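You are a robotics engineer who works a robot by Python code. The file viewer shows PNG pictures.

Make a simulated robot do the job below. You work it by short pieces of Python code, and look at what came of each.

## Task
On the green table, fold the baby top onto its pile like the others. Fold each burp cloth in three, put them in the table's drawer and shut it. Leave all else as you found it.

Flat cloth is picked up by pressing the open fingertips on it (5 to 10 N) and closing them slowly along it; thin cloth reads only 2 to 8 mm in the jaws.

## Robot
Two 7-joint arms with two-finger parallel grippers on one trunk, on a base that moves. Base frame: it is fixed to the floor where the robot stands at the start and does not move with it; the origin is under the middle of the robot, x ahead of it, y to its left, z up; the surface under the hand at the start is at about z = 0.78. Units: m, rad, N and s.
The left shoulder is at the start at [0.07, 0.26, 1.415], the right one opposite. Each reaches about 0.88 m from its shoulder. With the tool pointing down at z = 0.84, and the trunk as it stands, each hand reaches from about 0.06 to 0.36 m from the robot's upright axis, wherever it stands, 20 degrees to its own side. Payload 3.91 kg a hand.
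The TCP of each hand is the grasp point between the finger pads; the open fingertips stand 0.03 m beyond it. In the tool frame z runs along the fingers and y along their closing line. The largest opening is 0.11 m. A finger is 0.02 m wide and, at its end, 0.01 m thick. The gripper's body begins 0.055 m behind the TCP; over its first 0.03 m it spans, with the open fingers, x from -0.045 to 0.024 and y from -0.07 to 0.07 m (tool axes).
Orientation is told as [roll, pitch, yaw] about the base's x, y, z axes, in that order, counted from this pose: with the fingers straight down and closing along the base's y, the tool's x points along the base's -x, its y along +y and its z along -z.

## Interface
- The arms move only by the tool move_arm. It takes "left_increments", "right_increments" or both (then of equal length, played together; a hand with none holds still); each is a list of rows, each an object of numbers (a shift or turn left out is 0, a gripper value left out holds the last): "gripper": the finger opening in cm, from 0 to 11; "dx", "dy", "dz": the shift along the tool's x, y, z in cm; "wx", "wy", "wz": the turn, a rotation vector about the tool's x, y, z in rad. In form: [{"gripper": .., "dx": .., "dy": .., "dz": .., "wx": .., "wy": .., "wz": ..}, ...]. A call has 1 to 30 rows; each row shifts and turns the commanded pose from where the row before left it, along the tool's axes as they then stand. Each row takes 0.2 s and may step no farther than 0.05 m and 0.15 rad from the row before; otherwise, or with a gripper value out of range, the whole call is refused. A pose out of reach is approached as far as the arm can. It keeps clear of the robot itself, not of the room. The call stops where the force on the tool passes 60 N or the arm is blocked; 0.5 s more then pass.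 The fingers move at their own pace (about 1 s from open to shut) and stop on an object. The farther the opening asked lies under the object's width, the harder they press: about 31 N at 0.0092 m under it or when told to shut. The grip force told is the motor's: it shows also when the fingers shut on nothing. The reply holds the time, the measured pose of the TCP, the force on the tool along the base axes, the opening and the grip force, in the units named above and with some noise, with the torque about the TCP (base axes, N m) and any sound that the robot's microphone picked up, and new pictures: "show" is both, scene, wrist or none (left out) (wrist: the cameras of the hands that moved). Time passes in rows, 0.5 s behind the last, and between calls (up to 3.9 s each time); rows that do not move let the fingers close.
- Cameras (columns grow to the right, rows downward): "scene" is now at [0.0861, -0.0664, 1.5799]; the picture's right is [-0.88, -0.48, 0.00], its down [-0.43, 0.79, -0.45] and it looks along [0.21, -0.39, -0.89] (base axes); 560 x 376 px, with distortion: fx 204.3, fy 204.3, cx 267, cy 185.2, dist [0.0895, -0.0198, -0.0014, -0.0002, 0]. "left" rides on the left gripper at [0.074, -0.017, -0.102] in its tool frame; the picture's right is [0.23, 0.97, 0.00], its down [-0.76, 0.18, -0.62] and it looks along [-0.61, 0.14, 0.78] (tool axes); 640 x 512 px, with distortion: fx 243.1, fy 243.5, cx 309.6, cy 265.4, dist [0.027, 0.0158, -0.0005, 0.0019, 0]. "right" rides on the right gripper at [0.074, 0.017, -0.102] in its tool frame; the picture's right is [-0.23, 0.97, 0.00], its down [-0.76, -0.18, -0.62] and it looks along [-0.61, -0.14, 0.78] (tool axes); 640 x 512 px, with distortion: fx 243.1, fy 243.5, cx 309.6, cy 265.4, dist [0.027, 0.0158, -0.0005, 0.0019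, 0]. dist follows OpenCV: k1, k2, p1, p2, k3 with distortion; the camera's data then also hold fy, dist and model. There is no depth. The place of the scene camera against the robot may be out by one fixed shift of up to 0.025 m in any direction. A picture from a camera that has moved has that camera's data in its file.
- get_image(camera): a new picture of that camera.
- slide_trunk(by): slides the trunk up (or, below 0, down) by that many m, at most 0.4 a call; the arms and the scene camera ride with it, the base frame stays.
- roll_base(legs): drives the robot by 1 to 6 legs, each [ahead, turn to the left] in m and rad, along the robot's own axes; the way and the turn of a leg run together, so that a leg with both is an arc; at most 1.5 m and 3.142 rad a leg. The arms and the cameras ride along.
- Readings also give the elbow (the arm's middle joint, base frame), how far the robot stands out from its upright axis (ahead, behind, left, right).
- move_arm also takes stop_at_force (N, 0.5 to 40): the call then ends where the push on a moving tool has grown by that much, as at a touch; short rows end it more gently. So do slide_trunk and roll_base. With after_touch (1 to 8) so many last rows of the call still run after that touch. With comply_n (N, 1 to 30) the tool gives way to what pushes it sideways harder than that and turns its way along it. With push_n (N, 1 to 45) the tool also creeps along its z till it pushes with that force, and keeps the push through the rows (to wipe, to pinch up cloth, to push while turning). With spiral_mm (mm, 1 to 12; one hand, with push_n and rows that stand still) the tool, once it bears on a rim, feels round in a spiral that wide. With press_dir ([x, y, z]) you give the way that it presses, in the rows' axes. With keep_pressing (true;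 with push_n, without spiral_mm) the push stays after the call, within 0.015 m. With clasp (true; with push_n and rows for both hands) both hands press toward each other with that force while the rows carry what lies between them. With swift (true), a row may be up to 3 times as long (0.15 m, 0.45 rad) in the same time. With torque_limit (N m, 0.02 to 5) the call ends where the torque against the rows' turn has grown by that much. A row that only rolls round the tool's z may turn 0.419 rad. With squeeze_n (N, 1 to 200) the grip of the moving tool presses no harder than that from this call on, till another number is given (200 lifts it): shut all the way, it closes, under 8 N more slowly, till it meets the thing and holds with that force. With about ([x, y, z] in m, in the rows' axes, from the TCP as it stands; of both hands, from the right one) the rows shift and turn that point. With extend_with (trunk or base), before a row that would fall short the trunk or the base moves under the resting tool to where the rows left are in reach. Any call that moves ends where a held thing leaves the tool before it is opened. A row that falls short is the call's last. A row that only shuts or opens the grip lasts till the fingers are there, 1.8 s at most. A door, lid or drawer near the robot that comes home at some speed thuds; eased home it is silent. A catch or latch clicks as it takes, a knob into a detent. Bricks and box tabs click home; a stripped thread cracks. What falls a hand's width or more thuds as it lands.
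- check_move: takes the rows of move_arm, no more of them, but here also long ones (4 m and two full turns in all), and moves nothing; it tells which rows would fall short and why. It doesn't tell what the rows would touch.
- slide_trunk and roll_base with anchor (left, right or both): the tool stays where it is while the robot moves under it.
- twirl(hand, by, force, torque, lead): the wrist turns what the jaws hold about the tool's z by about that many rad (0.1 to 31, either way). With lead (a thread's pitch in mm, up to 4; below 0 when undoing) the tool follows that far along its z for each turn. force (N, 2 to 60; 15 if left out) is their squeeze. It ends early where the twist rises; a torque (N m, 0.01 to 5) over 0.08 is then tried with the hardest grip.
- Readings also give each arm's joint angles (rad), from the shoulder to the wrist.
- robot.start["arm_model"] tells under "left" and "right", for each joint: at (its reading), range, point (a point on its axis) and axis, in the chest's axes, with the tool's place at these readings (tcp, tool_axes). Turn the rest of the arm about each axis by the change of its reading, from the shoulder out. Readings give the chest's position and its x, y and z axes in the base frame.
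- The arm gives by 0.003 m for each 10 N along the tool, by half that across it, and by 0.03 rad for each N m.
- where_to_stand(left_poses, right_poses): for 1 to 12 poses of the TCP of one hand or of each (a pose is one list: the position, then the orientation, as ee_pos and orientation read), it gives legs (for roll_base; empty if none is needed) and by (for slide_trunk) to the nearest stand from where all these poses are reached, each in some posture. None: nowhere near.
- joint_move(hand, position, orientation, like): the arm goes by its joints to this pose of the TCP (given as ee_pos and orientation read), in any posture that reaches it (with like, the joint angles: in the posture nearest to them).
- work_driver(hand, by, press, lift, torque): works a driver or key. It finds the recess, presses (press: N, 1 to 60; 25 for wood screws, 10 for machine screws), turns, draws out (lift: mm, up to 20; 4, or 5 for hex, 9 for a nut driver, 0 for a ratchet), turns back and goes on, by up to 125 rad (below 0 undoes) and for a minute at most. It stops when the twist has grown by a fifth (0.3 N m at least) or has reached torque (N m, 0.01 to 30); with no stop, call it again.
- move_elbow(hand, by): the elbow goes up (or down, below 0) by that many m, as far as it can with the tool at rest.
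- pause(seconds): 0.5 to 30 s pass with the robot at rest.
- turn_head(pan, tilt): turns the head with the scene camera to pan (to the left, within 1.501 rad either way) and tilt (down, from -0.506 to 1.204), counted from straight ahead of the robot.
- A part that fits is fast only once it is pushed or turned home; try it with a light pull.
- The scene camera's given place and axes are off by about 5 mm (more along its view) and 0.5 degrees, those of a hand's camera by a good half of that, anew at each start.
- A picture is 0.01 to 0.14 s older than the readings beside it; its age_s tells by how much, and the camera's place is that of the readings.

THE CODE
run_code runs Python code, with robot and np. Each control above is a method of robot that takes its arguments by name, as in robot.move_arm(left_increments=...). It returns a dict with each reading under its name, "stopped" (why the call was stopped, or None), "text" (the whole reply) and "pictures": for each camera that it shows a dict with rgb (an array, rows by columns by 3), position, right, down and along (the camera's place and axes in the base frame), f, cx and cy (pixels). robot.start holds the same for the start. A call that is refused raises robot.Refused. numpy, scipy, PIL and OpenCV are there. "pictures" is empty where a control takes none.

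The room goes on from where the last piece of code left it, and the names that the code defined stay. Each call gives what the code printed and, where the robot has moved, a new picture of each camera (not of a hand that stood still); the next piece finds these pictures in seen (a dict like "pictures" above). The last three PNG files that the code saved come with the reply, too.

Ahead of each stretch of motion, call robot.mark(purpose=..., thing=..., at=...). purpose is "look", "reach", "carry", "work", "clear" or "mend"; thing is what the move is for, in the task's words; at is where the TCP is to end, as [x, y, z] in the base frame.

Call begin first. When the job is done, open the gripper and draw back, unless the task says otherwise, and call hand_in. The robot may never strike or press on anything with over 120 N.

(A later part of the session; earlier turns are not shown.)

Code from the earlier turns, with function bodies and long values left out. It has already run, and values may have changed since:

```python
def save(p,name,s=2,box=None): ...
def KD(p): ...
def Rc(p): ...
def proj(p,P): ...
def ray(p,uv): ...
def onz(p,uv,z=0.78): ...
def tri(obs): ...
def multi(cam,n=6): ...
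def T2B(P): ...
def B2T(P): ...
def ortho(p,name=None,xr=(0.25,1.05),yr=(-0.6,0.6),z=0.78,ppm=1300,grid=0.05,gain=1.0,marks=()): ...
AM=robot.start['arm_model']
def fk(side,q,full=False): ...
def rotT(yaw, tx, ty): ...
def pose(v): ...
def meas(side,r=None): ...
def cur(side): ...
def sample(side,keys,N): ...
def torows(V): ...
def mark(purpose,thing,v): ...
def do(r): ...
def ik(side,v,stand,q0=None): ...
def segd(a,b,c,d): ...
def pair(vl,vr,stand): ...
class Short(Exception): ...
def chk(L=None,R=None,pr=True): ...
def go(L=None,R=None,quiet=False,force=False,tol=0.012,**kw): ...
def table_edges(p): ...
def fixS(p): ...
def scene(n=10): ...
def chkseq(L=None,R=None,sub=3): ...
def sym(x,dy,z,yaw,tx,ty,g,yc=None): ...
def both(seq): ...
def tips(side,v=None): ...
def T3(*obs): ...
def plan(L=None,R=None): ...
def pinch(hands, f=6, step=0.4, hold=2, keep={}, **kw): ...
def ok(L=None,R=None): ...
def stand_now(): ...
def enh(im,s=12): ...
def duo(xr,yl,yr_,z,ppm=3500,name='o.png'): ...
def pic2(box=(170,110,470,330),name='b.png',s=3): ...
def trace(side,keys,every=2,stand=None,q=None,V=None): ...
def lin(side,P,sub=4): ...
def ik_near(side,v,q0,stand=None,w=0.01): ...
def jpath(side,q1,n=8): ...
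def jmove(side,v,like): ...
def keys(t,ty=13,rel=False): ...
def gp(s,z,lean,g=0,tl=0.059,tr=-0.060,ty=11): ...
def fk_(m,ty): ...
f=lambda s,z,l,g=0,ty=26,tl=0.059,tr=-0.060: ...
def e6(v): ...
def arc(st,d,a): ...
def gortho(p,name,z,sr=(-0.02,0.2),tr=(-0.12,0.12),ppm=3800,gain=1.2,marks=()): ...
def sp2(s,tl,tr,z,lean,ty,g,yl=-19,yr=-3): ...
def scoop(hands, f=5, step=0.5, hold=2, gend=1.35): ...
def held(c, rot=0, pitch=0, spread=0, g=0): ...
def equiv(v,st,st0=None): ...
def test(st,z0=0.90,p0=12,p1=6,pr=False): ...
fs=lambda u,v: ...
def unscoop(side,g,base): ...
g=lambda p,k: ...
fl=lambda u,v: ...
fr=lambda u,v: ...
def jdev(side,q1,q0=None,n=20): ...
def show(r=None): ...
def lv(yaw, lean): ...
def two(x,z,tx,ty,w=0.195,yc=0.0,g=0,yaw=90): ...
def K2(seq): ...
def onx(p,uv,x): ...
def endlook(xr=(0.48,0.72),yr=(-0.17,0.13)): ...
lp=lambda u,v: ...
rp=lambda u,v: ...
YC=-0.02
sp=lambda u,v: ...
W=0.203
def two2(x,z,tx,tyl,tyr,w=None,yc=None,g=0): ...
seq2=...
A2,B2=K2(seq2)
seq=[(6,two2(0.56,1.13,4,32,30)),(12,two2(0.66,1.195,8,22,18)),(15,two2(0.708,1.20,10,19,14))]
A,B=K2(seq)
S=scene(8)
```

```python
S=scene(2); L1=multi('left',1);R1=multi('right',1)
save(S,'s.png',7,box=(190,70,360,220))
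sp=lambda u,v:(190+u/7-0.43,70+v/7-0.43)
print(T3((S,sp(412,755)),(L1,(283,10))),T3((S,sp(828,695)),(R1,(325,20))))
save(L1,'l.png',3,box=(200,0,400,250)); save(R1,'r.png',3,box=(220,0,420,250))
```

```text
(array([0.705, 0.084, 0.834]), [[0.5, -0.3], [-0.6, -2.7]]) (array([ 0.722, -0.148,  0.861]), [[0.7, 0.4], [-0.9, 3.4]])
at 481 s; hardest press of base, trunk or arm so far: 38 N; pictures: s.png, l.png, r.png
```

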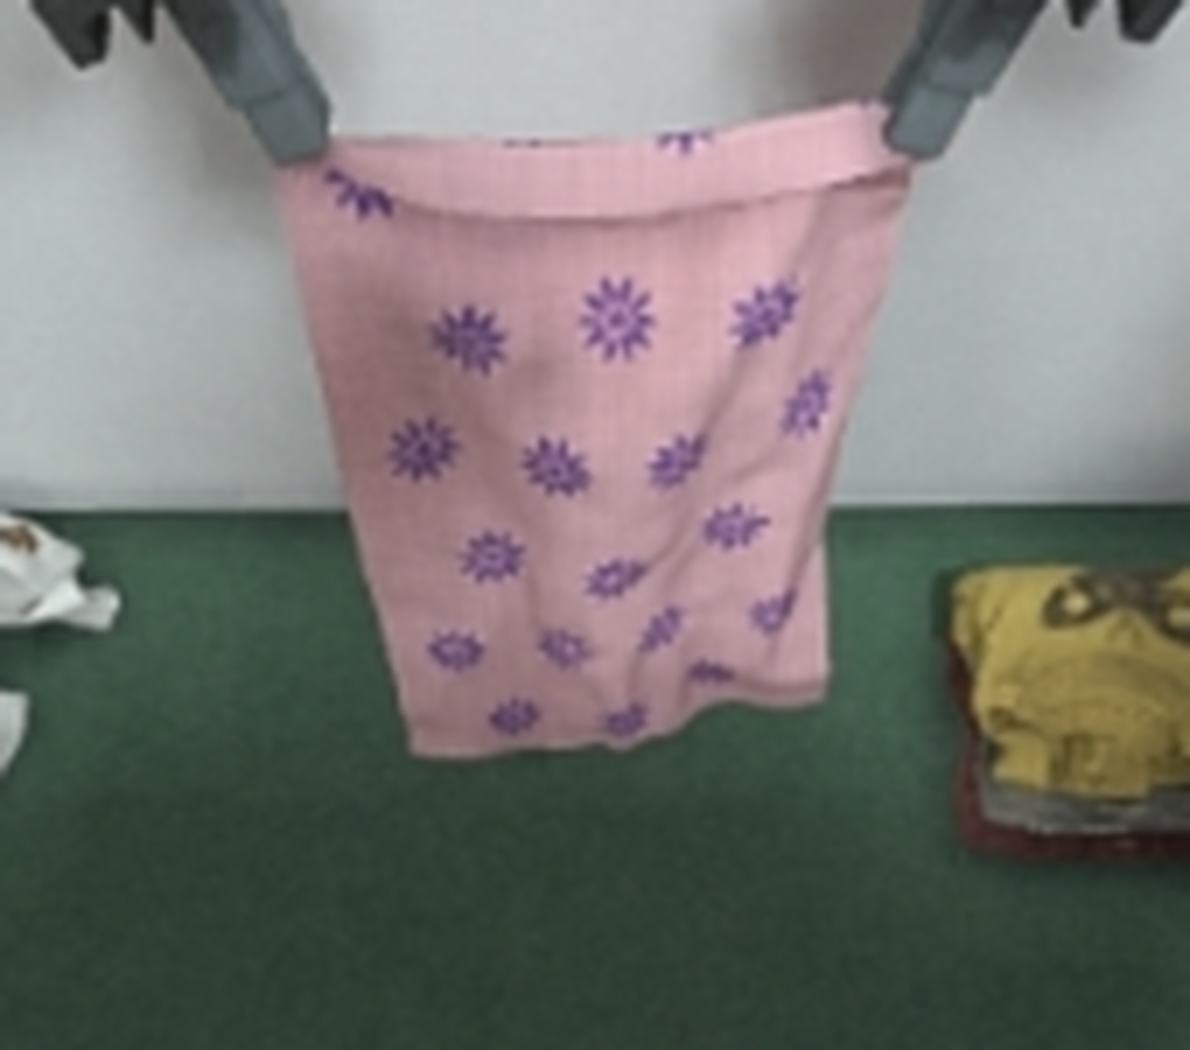

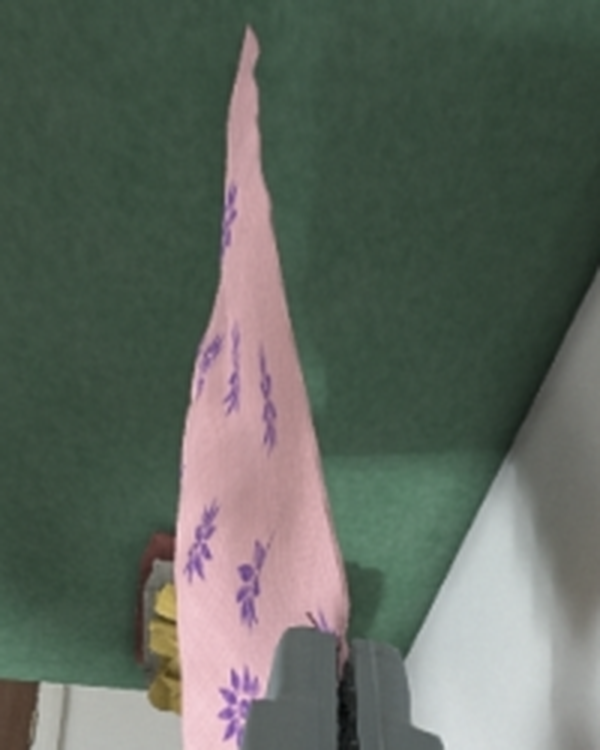

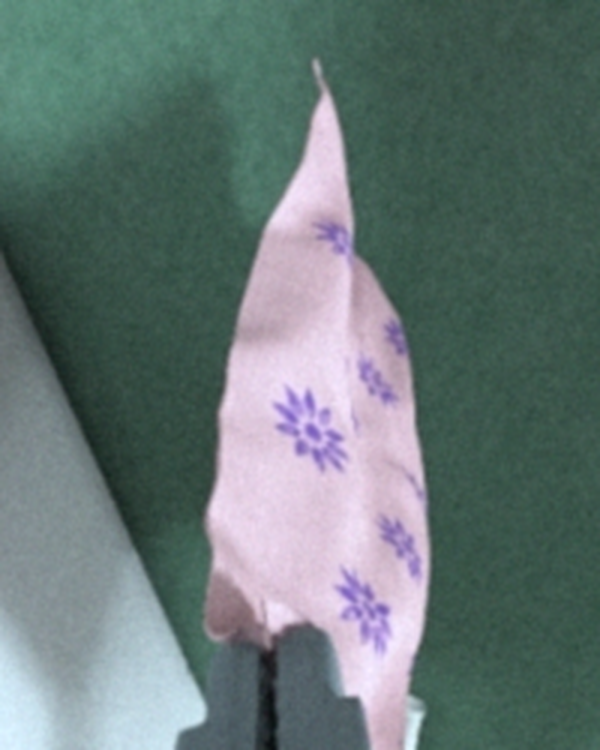

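```python
W=0.205
def two3(x,z,tx,dxr=0,dzr=-0.021,tyl=19,tyr=14,g=0,w=None):
    l,r=two2(x,z,tx,tyl,tyr,w=w,g=g); r[0]+=dxr; r[2]+=dzr; return l,r
seq=[(3,two3(0.705,1.172,10)),(6,two3(0.665,1.152,8)),(10,two3(0.595,1.13,5)),(15,two3(0.518,1.068,0)),(18,two3(0.488,1.036,0))]
A,B=K2(seq)
mark('work','fold the pink burp cloth in three',A[-1][1])
go(A,B)
S=scene(4); save(S,'s.png',7,box=(190,140,360,280)); L1,R1=endlook(xr=(0.42,0.66),yr=(-0.18,0.14))
```

```text
t 484.9 stopped: None | stand [0.115, -0.0, 0.0, 1.318]
  left tip [0.487, 0.083, 1.036] ang [-90.0, -0.0, -19.0] w 0.0018 gf 31.1 F [0.4, -0.5, -0.6] q [1.64, 0.48, -1.68, 2.36, -1.15, -0.1, 1.86] elb [0.54, 0.41, 1.34]
  right tip [0.488, -0.123, 1.016] ang [90.0, -0.0, 14.0] w 0.0022 gf 30.7 F [0.1, 0.8, 0.0] q [1.7, 0.5, -1.82, 2.36, -1.12, -0.11, 1.81] elb [0.53, -0.42, 1.36]
at 485 s; hardest press of base, trunk or arm so far: 38 N; pictures: scene, right, left, s.png, o.png
```

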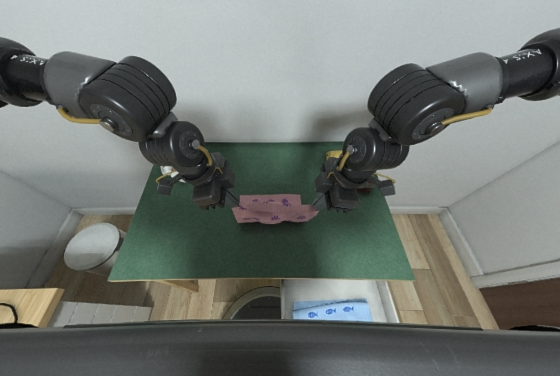

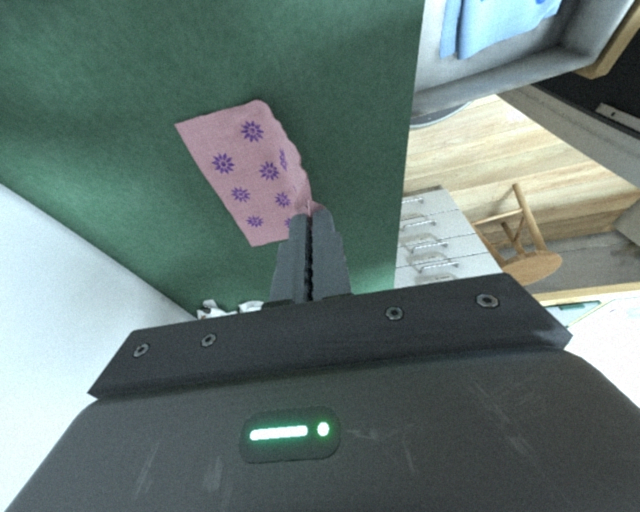

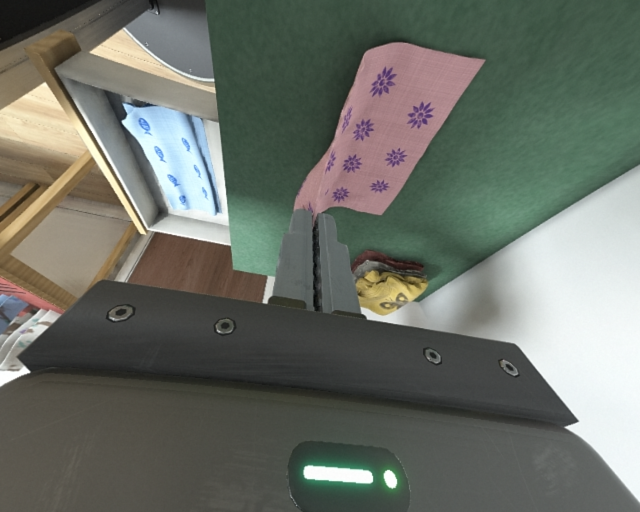

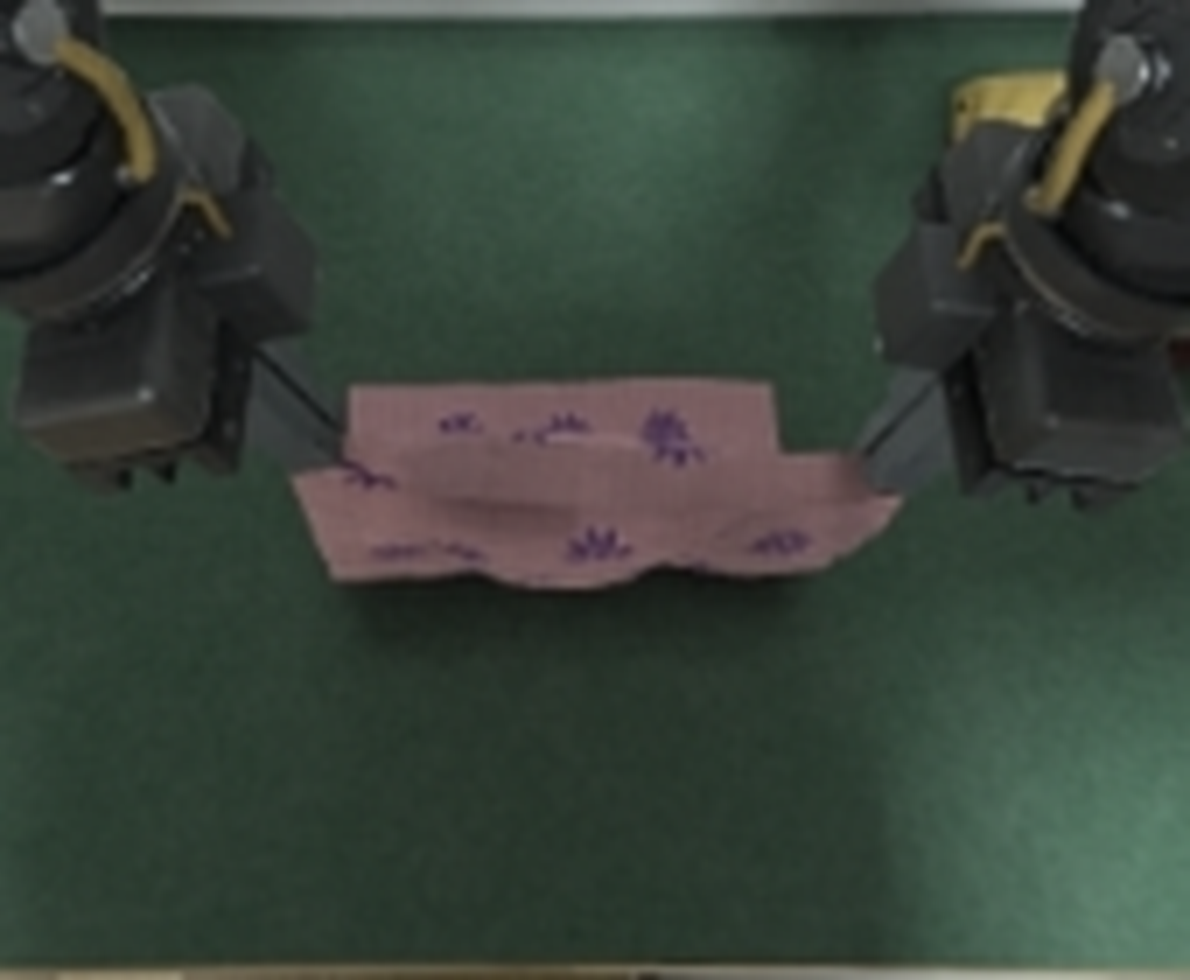

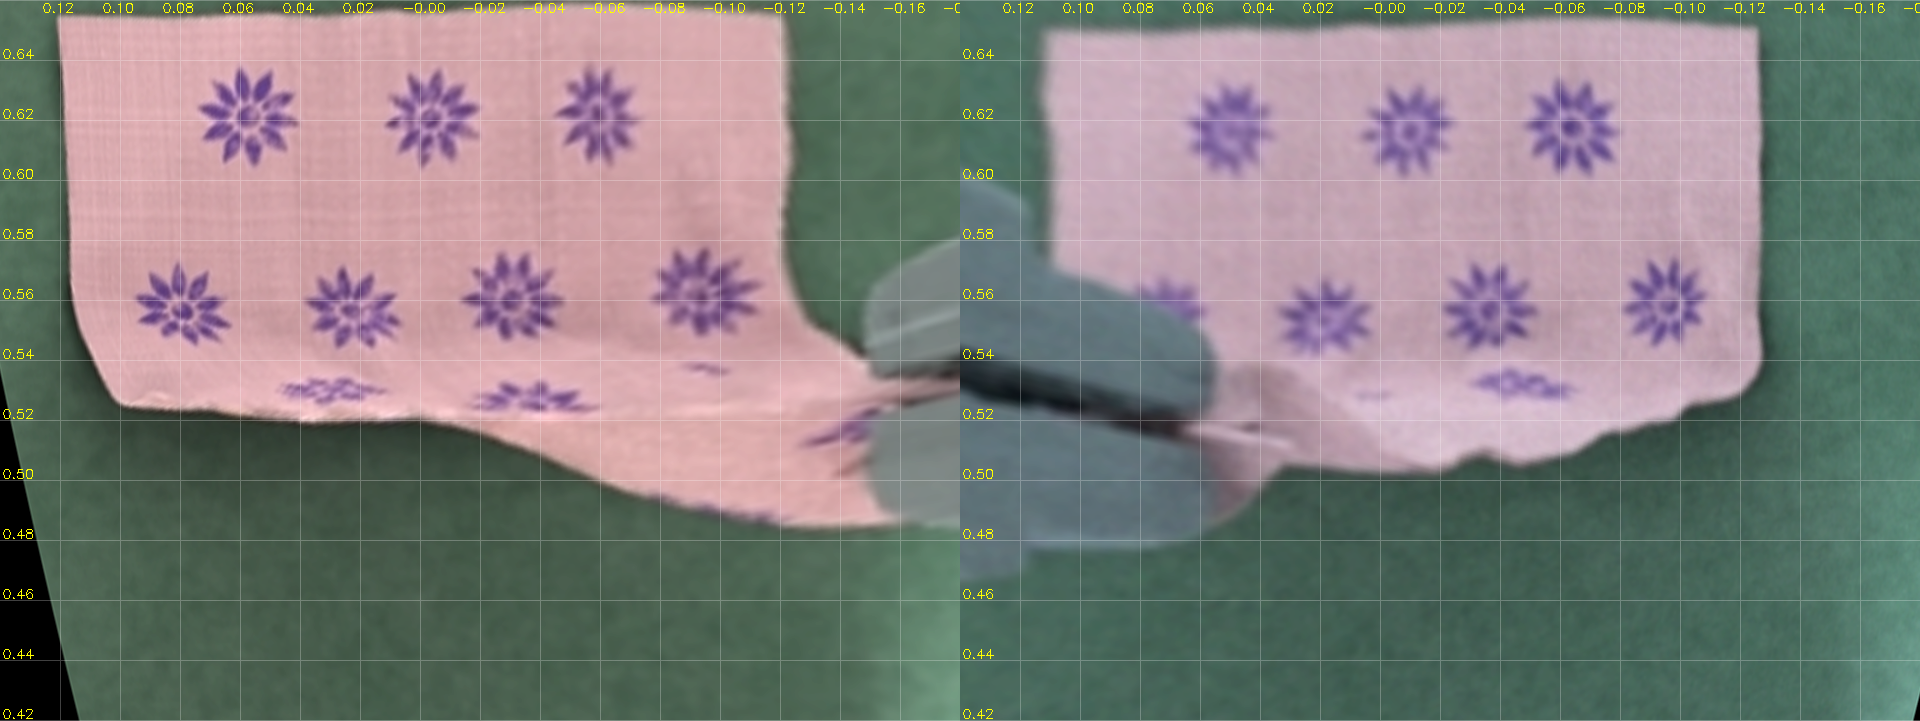

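```python
seq=[(4,two3(0.553,1.022,0)),(8,two3(0.612,0.968,0)),(12,two3(0.675,0.906,0,dxr=0.0,dzr=-0.021)),(14,two3(0.655,0.882,-3,dxr=0.003,dzr=-0.017)),(17,two3(0.605,0.85,-10,dxr=0.012,dzr=-0.009)),(21,two3(0.548,0.822,-18,dxr=0.02,dzr=-0.002))]
A,B=K2(seq); trace('right',B,every=3)
mark('work','fold the pink burp cloth in three',A[-1][1])
go(A,B)
S=scene(4); save(S,'s.png',9,box=(210,170,340,250)); pic2(box=(100,60,540,330),s=2); L1,R1=duo((0.48,0.68),(0.0,0.16),(-0.17,-0.01),0.788)
```

```text
0 [0.49, -0.12, 1.02] [90.0, -0.0, 14.0] [1.7, 0.51, -1.82, 2.36, -1.12, -0.11, 1.81] elb [0.53, -0.42, 1.36] err 0.000
3 [0.53, -0.12, 1.01] [90.0, -0.0, 14.0] [1.68, 0.52, -1.83, 2.18, -1.1, -0.06, 1.63] elb [0.53, -0.42, 1.35] err 0.000
6 [0.58, -0.12, 0.98] [90.0, 0.0, 14.0] [1.63, 0.5, -1.86, 1.97, -1.06, -0.03, 1.45] elb [0.53, -0.41, 1.33] err 0.000
9 [0.63, -0.12, 0.93] [90.0, 0.0, 14.0] [1.55, 0.44, -1.91, 1.71, -1.0, 0.01, 1.26] elb [0.54, -0.39, 1.3] err 0.000
12 [0.68, -0.12, 0.88] [90.0, 0.0, 14.0] [1.47, 0.36, -1.96, 1.43, -0.93, 0.08, 1.09] elb [0.55, -0.37, 1.27] err 0.000
15 [0.65, -0.12, 0.86] [90.0, -5.0, 14.0] [1.42, 0.34, -1.97, 1.41, -0.93, 0.13, 1.08] elb [0.54, -0.36, 1.25] err 0.000
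18 [0.6, -0.12, 0.83] [90.0, -12.0, 14.0] [1.37, 0.34, -1.98, 1.41, -0.96, 0.19, 1.09] elb [0.54, -0.36, 1.23] err 0.000
21 [0.57, -0.12, 0.82] [90.0, -18.0, 14.0] [1.33, 0.33, -1.99, 1.41, -0.97, 0.24, 1.09] elb [0.54, -0.36, 1.22] err 0.000
t 489.9 stopped: None | stand [0.115, -0.0, 0.0, 1.321]
  left tip [0.549, 0.082, 0.822] ang [-90.0, -18.0, -19.0] w 0.0018 gf 30.8 F [0.5, -0.3, -0.2] q [1.25, 0.35, -1.86, 1.48, -0.98, 0.16, 1.11] elb [0.53, 0.36, 1.2]
  right tip [0.568, -0.121, 0.819] ang [90.0, -18.0, 14.0] w 0.0022 gf 30.7 F [0.1, 0.8, -0.2] q [1.32, 0.32, -1.98, 1.4, -0.98, 0.24, 1.08] elb [0.54, -0.36, 1.22]
at 490 s; hardest press of base, trunk or arm so far: 38 N; pictures: scene, right, left, s.png, b.png, o.png
```

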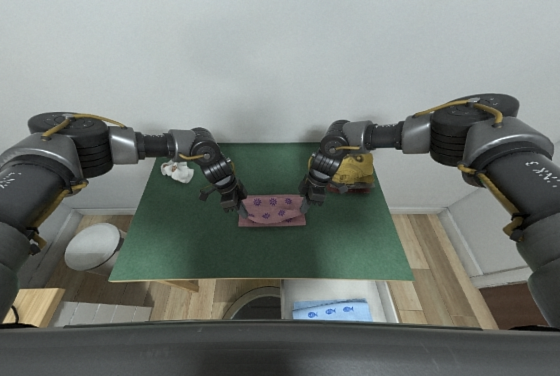

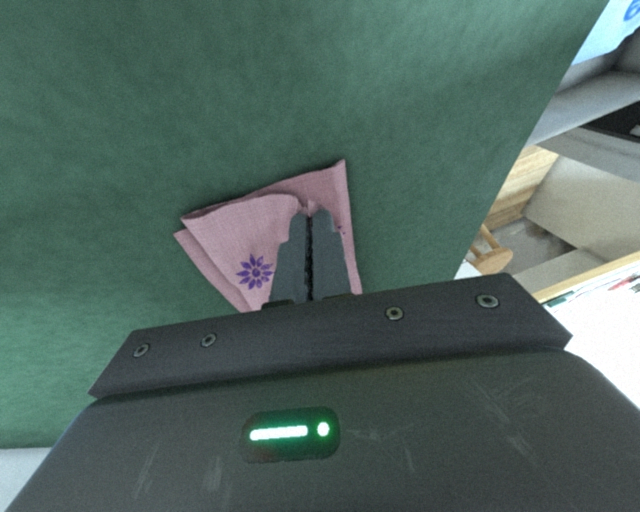

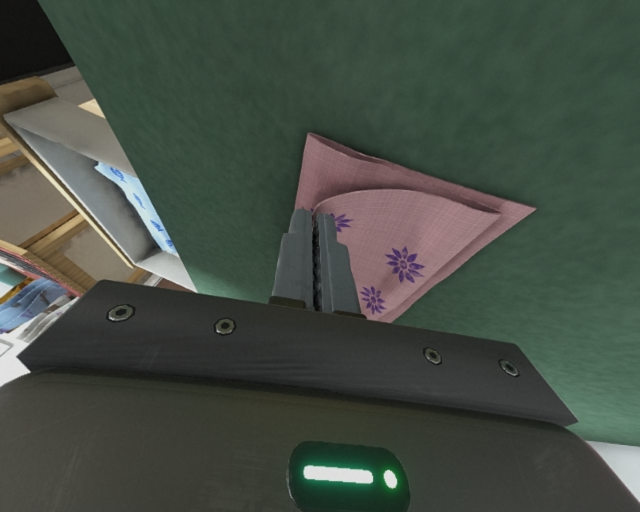

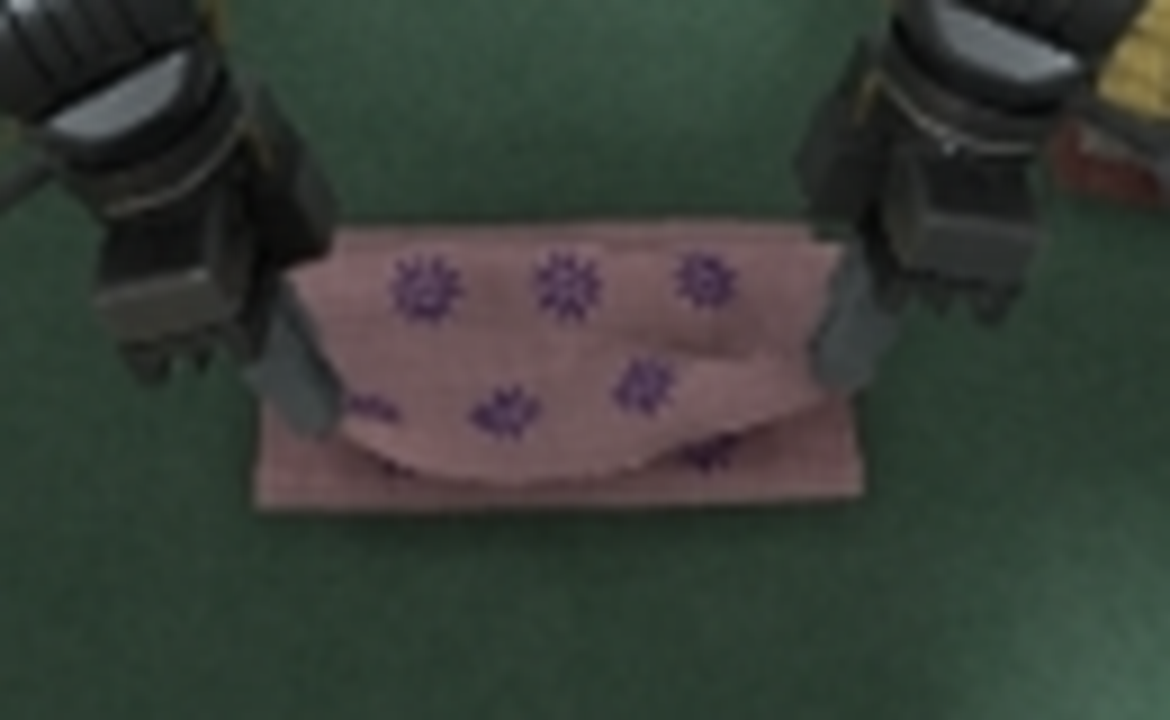

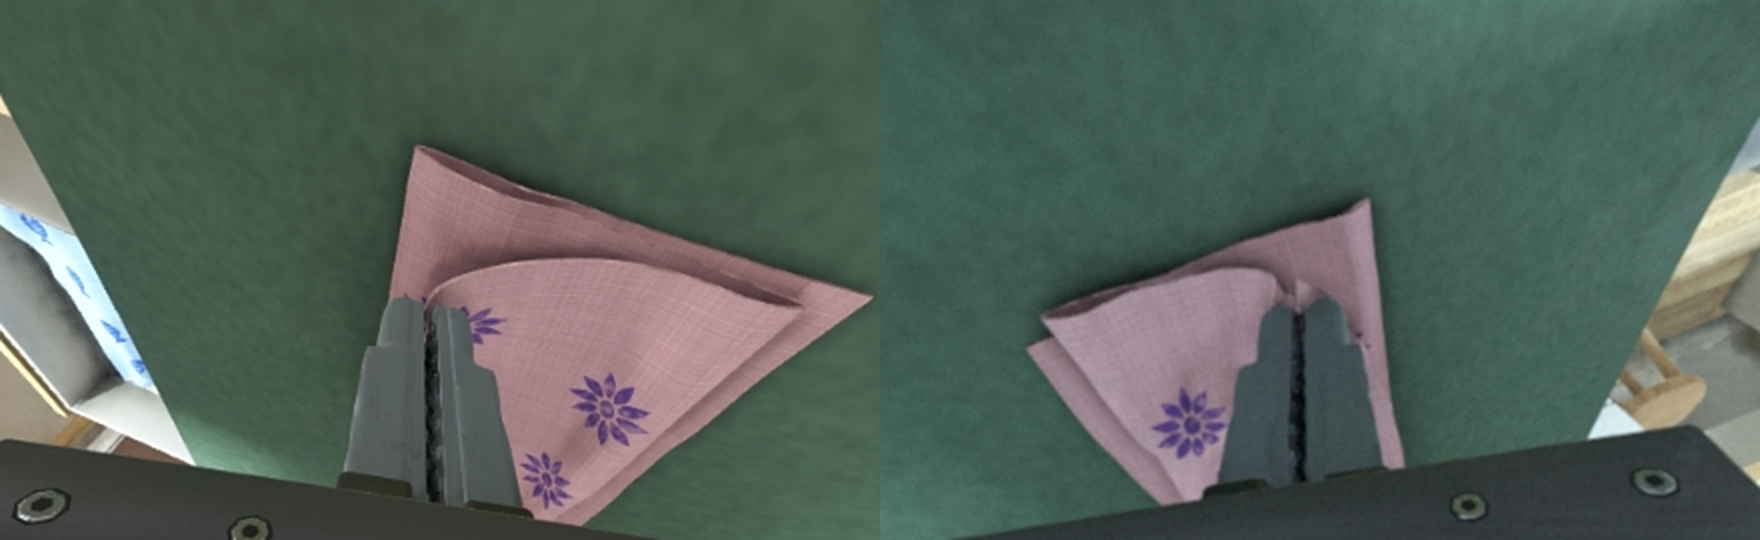

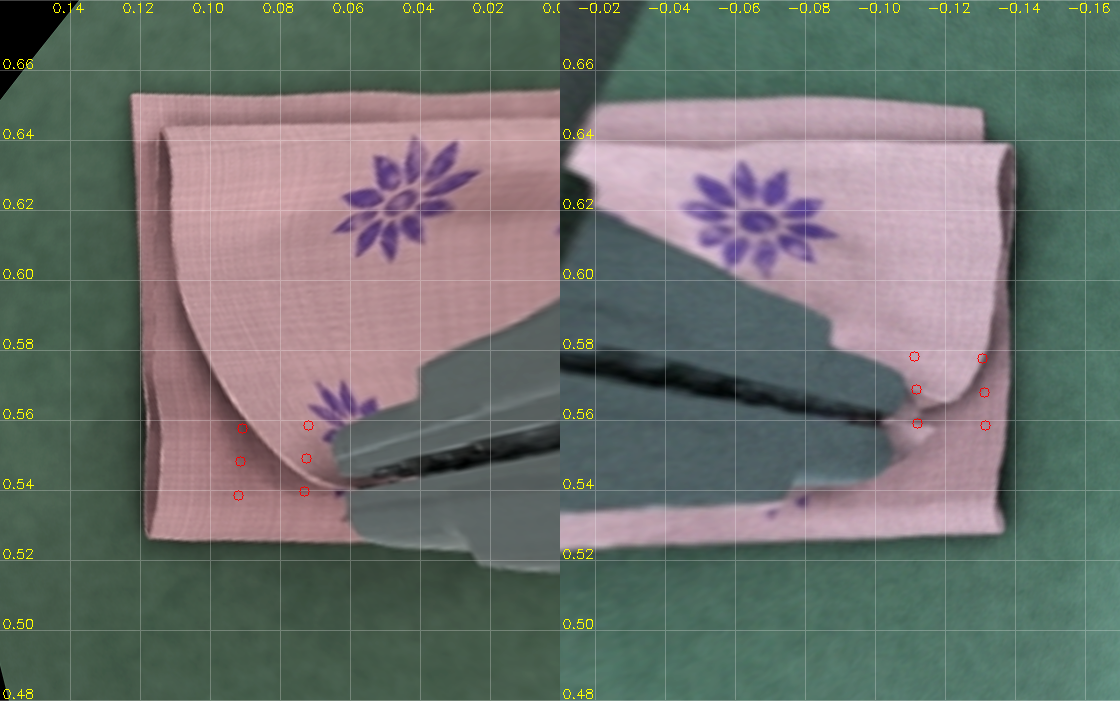

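```python
A=[(4,[0.536,0.089,0.793,-90,-10,-17,0]),(5,[0.537,0.089,0.789,-90,-7,-17,0]),(9,[0.528,0.089,0.789,-90,-3,-17,2.2]),(13,[0.536,0.087,0.812,-90,3,-18,3.4])]
B=[(4,[0.554,-0.116,0.793,90,-10,14,0]),(5,[0.554,-0.116,0.788,90,-6,14,0]),(9,[0.539,-0.116,0.7875,90,0,14,3.2]),(13,[0.537,-0.110,0.812,90,3,17,3.4])]
mark('work','fold the pink burp cloth in three',A[-1][1])
go(A,B)
S=scene(4); save(S,'s.png',9,box=(210,170,340,250)); pic2(box=(100,60,540,330),s=2); L1,R1=duo((0.48,0.68),(0.0,0.16),(-0.17,-0.01),0.788)
```

```text
t 493.0 stopped: None | stand [0.115, -0.0, 0.0, 1.322]
  left tip [0.536, 0.087, 0.812] ang [-90.0, 3.0, -18.0] w 0.0326 gf 0.1 F [0.2, -0.4, -0.6] q [1.18, 0.45, -1.88, 1.82, -0.84, -0.4, 1.19] elb [0.51, 0.4, 1.18]
  right tip [0.537, -0.11, 0.812] ang [90.0, 3.0, 17.0] w 0.0347 gf 0.1 F [0.0, 0.7, -0.2] q [1.25, 0.47, -1.98, 1.84, -0.78, -0.37, 1.19] elb [0.51, -0.41, 1.2]
at 493 s; hardest press of base, trunk or arm so far: 38 N; pictures: scene, right, left, s.png, b.png, o.png
```

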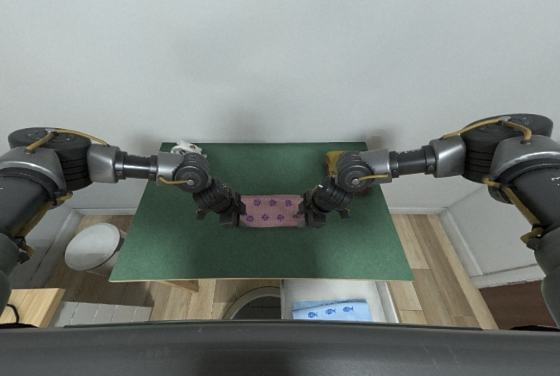

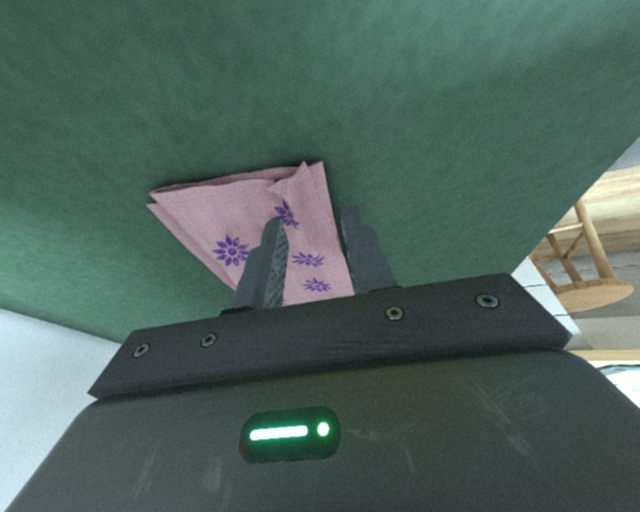

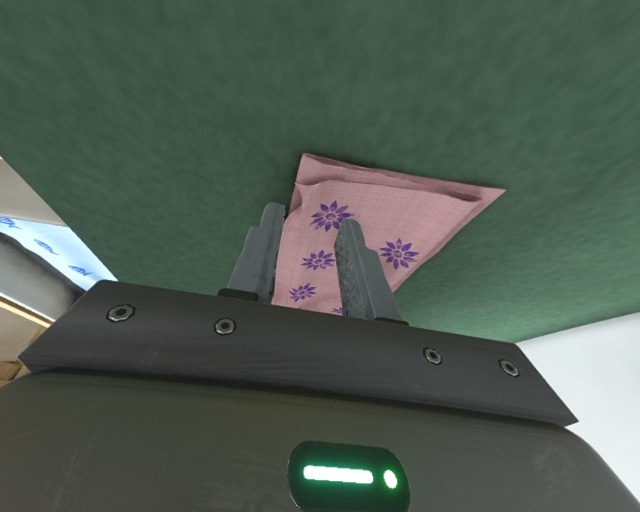

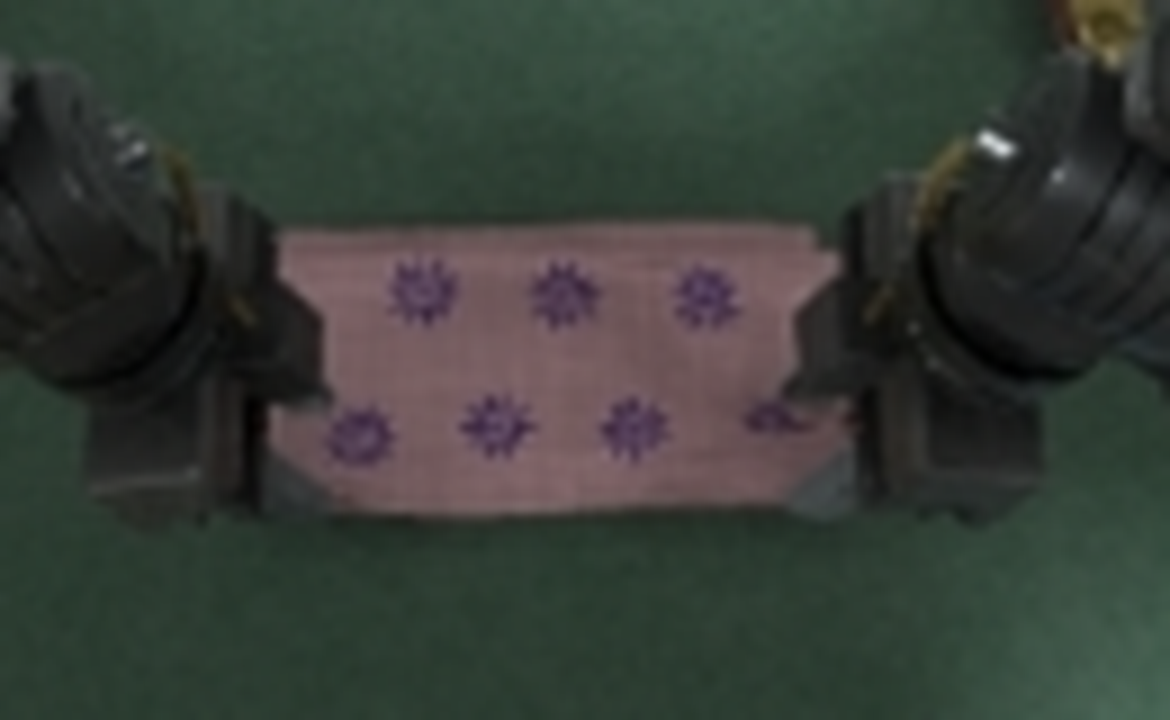

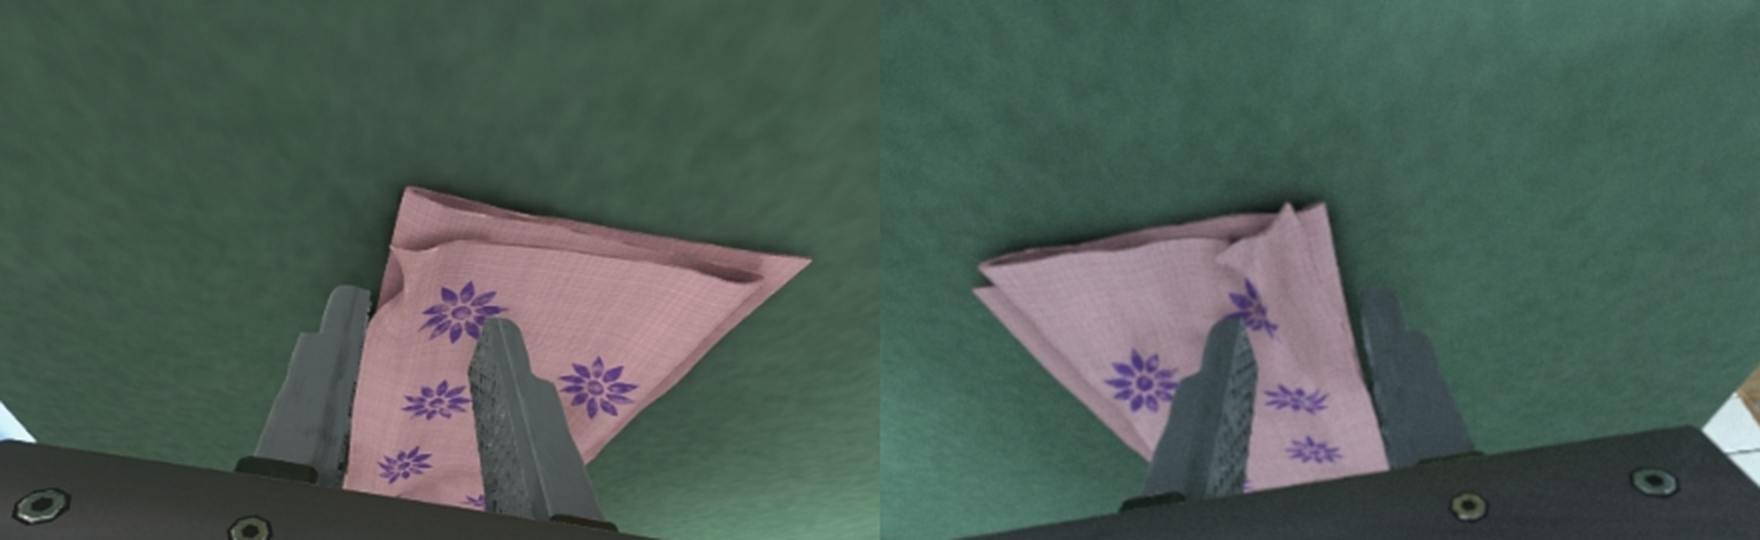

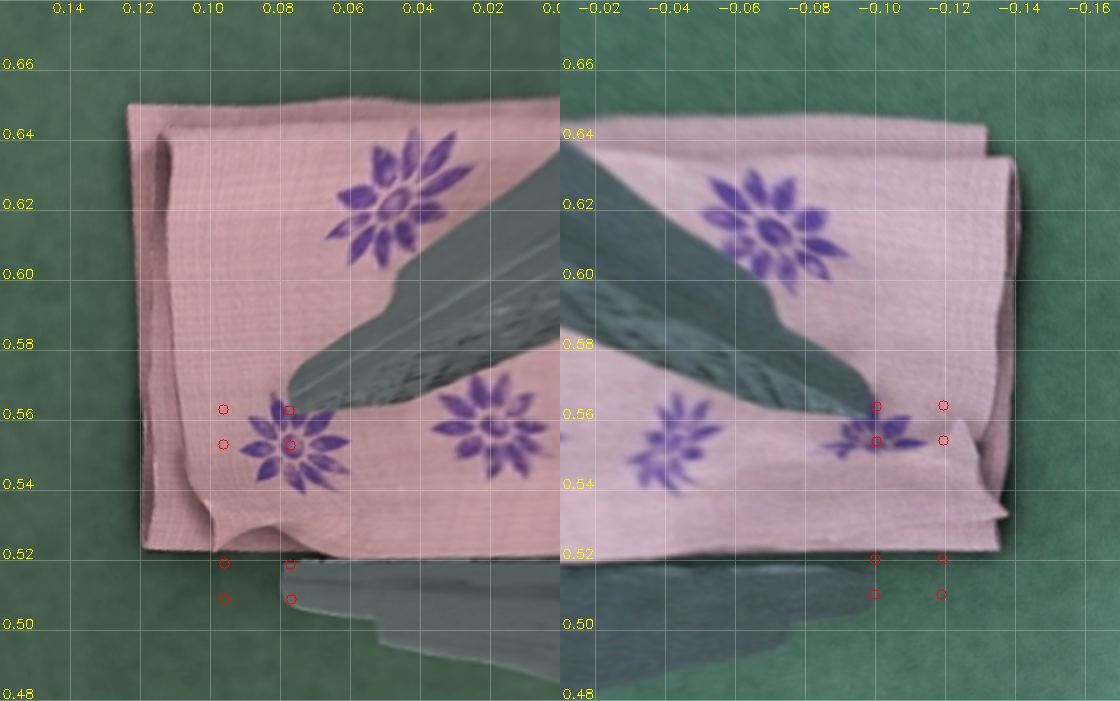

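```python
mark('reach','pink burp cloth',[0.532,0.082,0.785,-90,5,-18])
A,B=K2([(3,two(0.5325,0.7855,5,18,0.185,-0.0105,3.5))])
go(A,B,quiet=True)
pinch(['left','right'],f=6,step=0.5,hold=1,keep={'left':(1,0),'right':(1,0)})
pic2(box=(170,60,470,300))
```

```text
t 495.9 stopped: None | stand [0.115, -0.0, 0.0, 1.321]
  left tip [0.547, 0.08, 0.786] ang [-90.0, 5.0, -18.0] w 0.0051 gf 4.4 F [-1.3, -1.6, 4.8] q [1.14, 0.43, -1.91, 1.74, -0.75, -0.44, 1.11] elb [0.51, 0.39, 1.16]
  right tip [0.546, -0.101, 0.787] ang [90.0, 5.0, 19.0] w 0.0066 gf 8.4 F [-2.2, 2.0, 8.7] q [1.18, 0.46, -1.98, 1.76, -0.68, -0.4, 1.1] elb [0.5, -0.41, 1.18]
at 496 s; hardest press of base, trunk or arm so far: 38 N; pictures: scene, right, left, b.png
```

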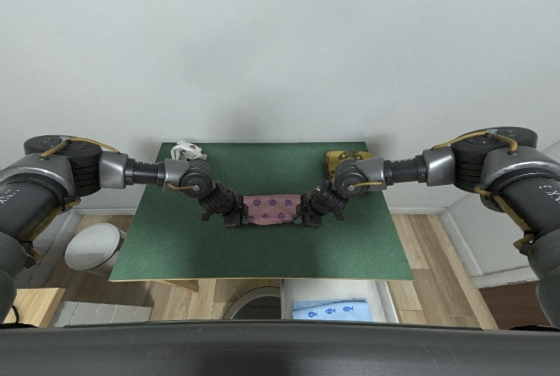

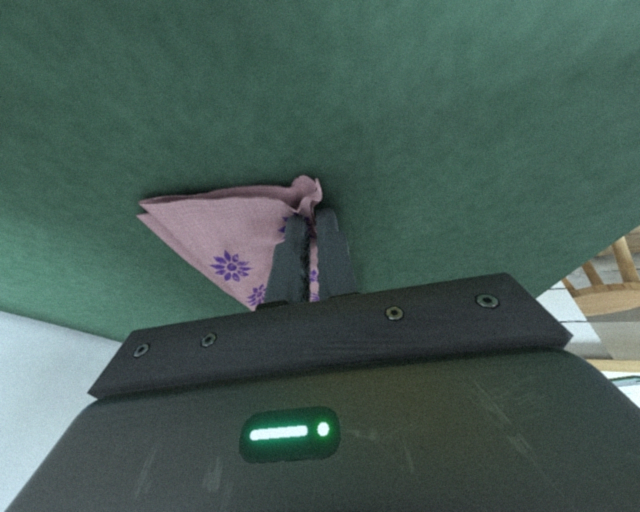

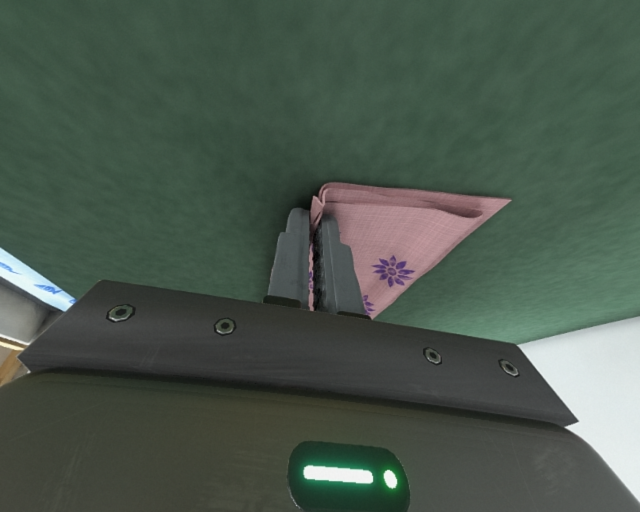

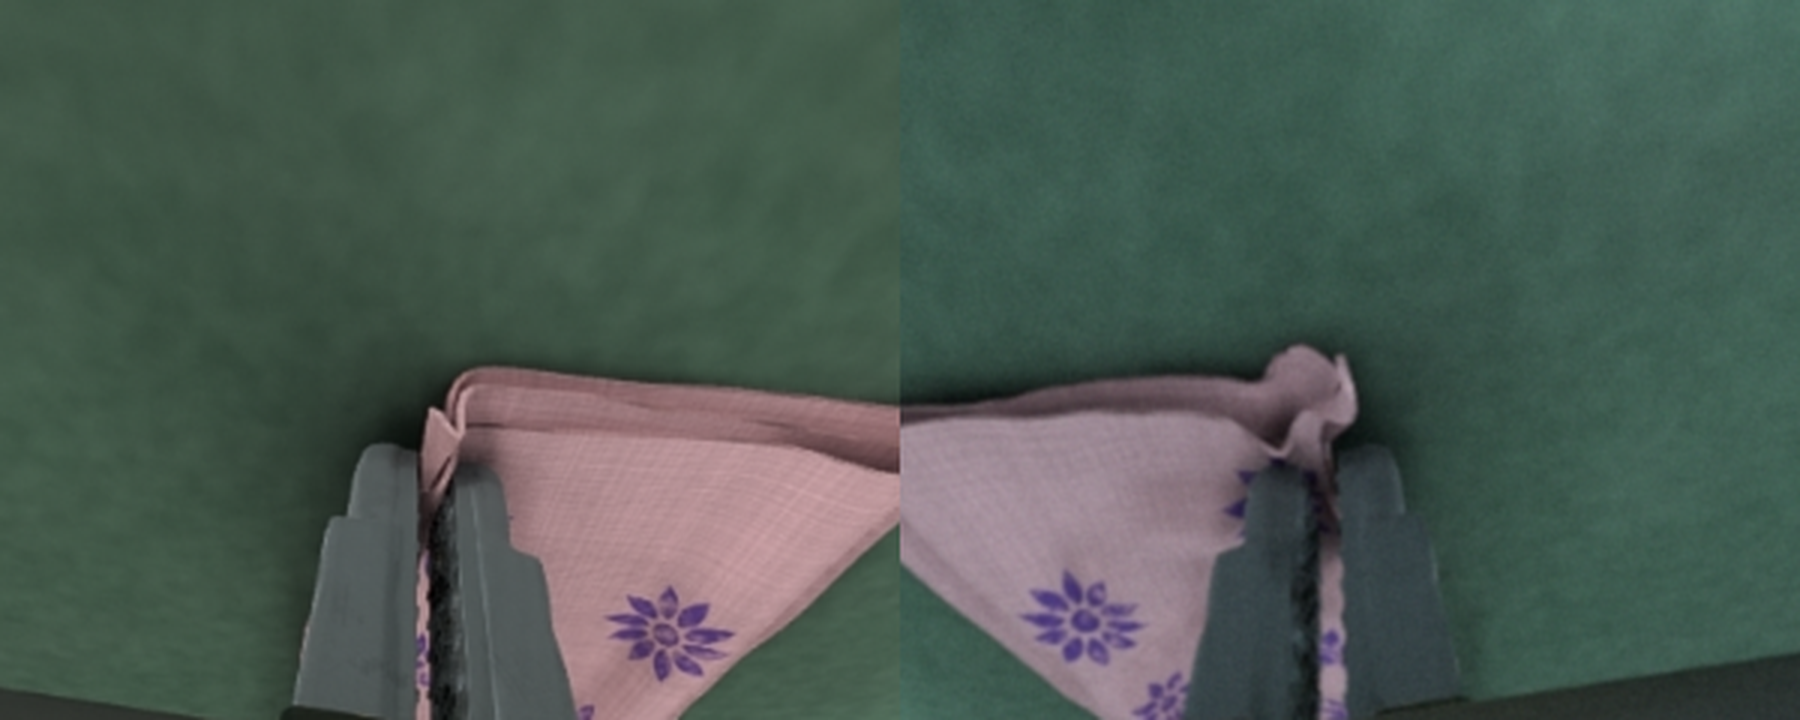

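```python
mark('carry','pink burp cloth',[0.21,-0.295,0.715,90,12,15])
cl,cr=cur('left'),cur('right'); cl[2]+=0.001; cr[2]+=0.001
w=0.182
A,B=K2([(5,two(0.552,0.83,8,18,w,-0.0105)),(9,two(0.55,0.895,8,18,w,-0.03)),(13,two(0.535,0.922,8,17,w,-0.11)),(17,two(0.525,0.918,8,16,w,-0.2))])
A=[(2,cl)]+A;B=[(2,cr)]+B
trace('left',A,every=4)
go(A,B)
pic2(box=(120,40,520,320),s=2.2)
```

```text
0 [0.55, 0.08, 0.79] [-90.0, 5.0, -18.0] [1.14, 0.42, -1.91, 1.74, -0.75, -0.44, 1.11] elb [0.51, 0.39, 1.16] err 0.000
4 [0.55, 0.08, 0.81] [-90.0, 7.0, -18.0] [1.19, 0.44, -1.89, 1.82, -0.79, -0.48, 1.17] elb [0.51, 0.39, 1.18] err 0.000
8 [0.55, 0.07, 0.88] [-90.0, 8.0, -18.0] [1.32, 0.42, -1.85, 1.97, -0.95, -0.46, 1.39] elb [0.53, 0.39, 1.23] err 0.000
12 [0.54, 0.0, 0.92] [-90.0, 8.0, -17.0] [1.4, 0.23, -1.81, 1.98, -1.08, -0.44, 1.64] elb [0.55, 0.32, 1.25] err 0.000
16 [0.53, -0.1, 0.92] [-90.0, 8.0, -16.0] [1.3, -0.05, -1.67, 1.74, -1.26, -0.47, 1.69] elb [0.55, 0.21, 1.22] err 0.000
t 499.9 stopped: None | stand [0.115, -0.0, 0.0, 1.322]
  left tip [0.527, -0.108, 0.915] ang [-89.0, 8.0, -16.0] w 0.0033 gf 31.0 F [0.5, -0.4, -0.6] q [1.38, -0.09, -1.8, 1.72, -1.13, -0.41, 1.74] elb [0.55, 0.19, 1.24]
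  right tip [0.528, -0.292, 0.916] ang [90.0, 8.0, 15.0] w 0.0031 gf 31.0 F [0.0, 0.8, -0.3] q [1.47, 1.03, -1.96, 2.16, -0.88, -0.28, 0.99] elb [0.4, -0.57, 1.29]
at 500 s; hardest press of base, trunk or arm so far: 38 N; pictures: scene, right, left, b.png
```

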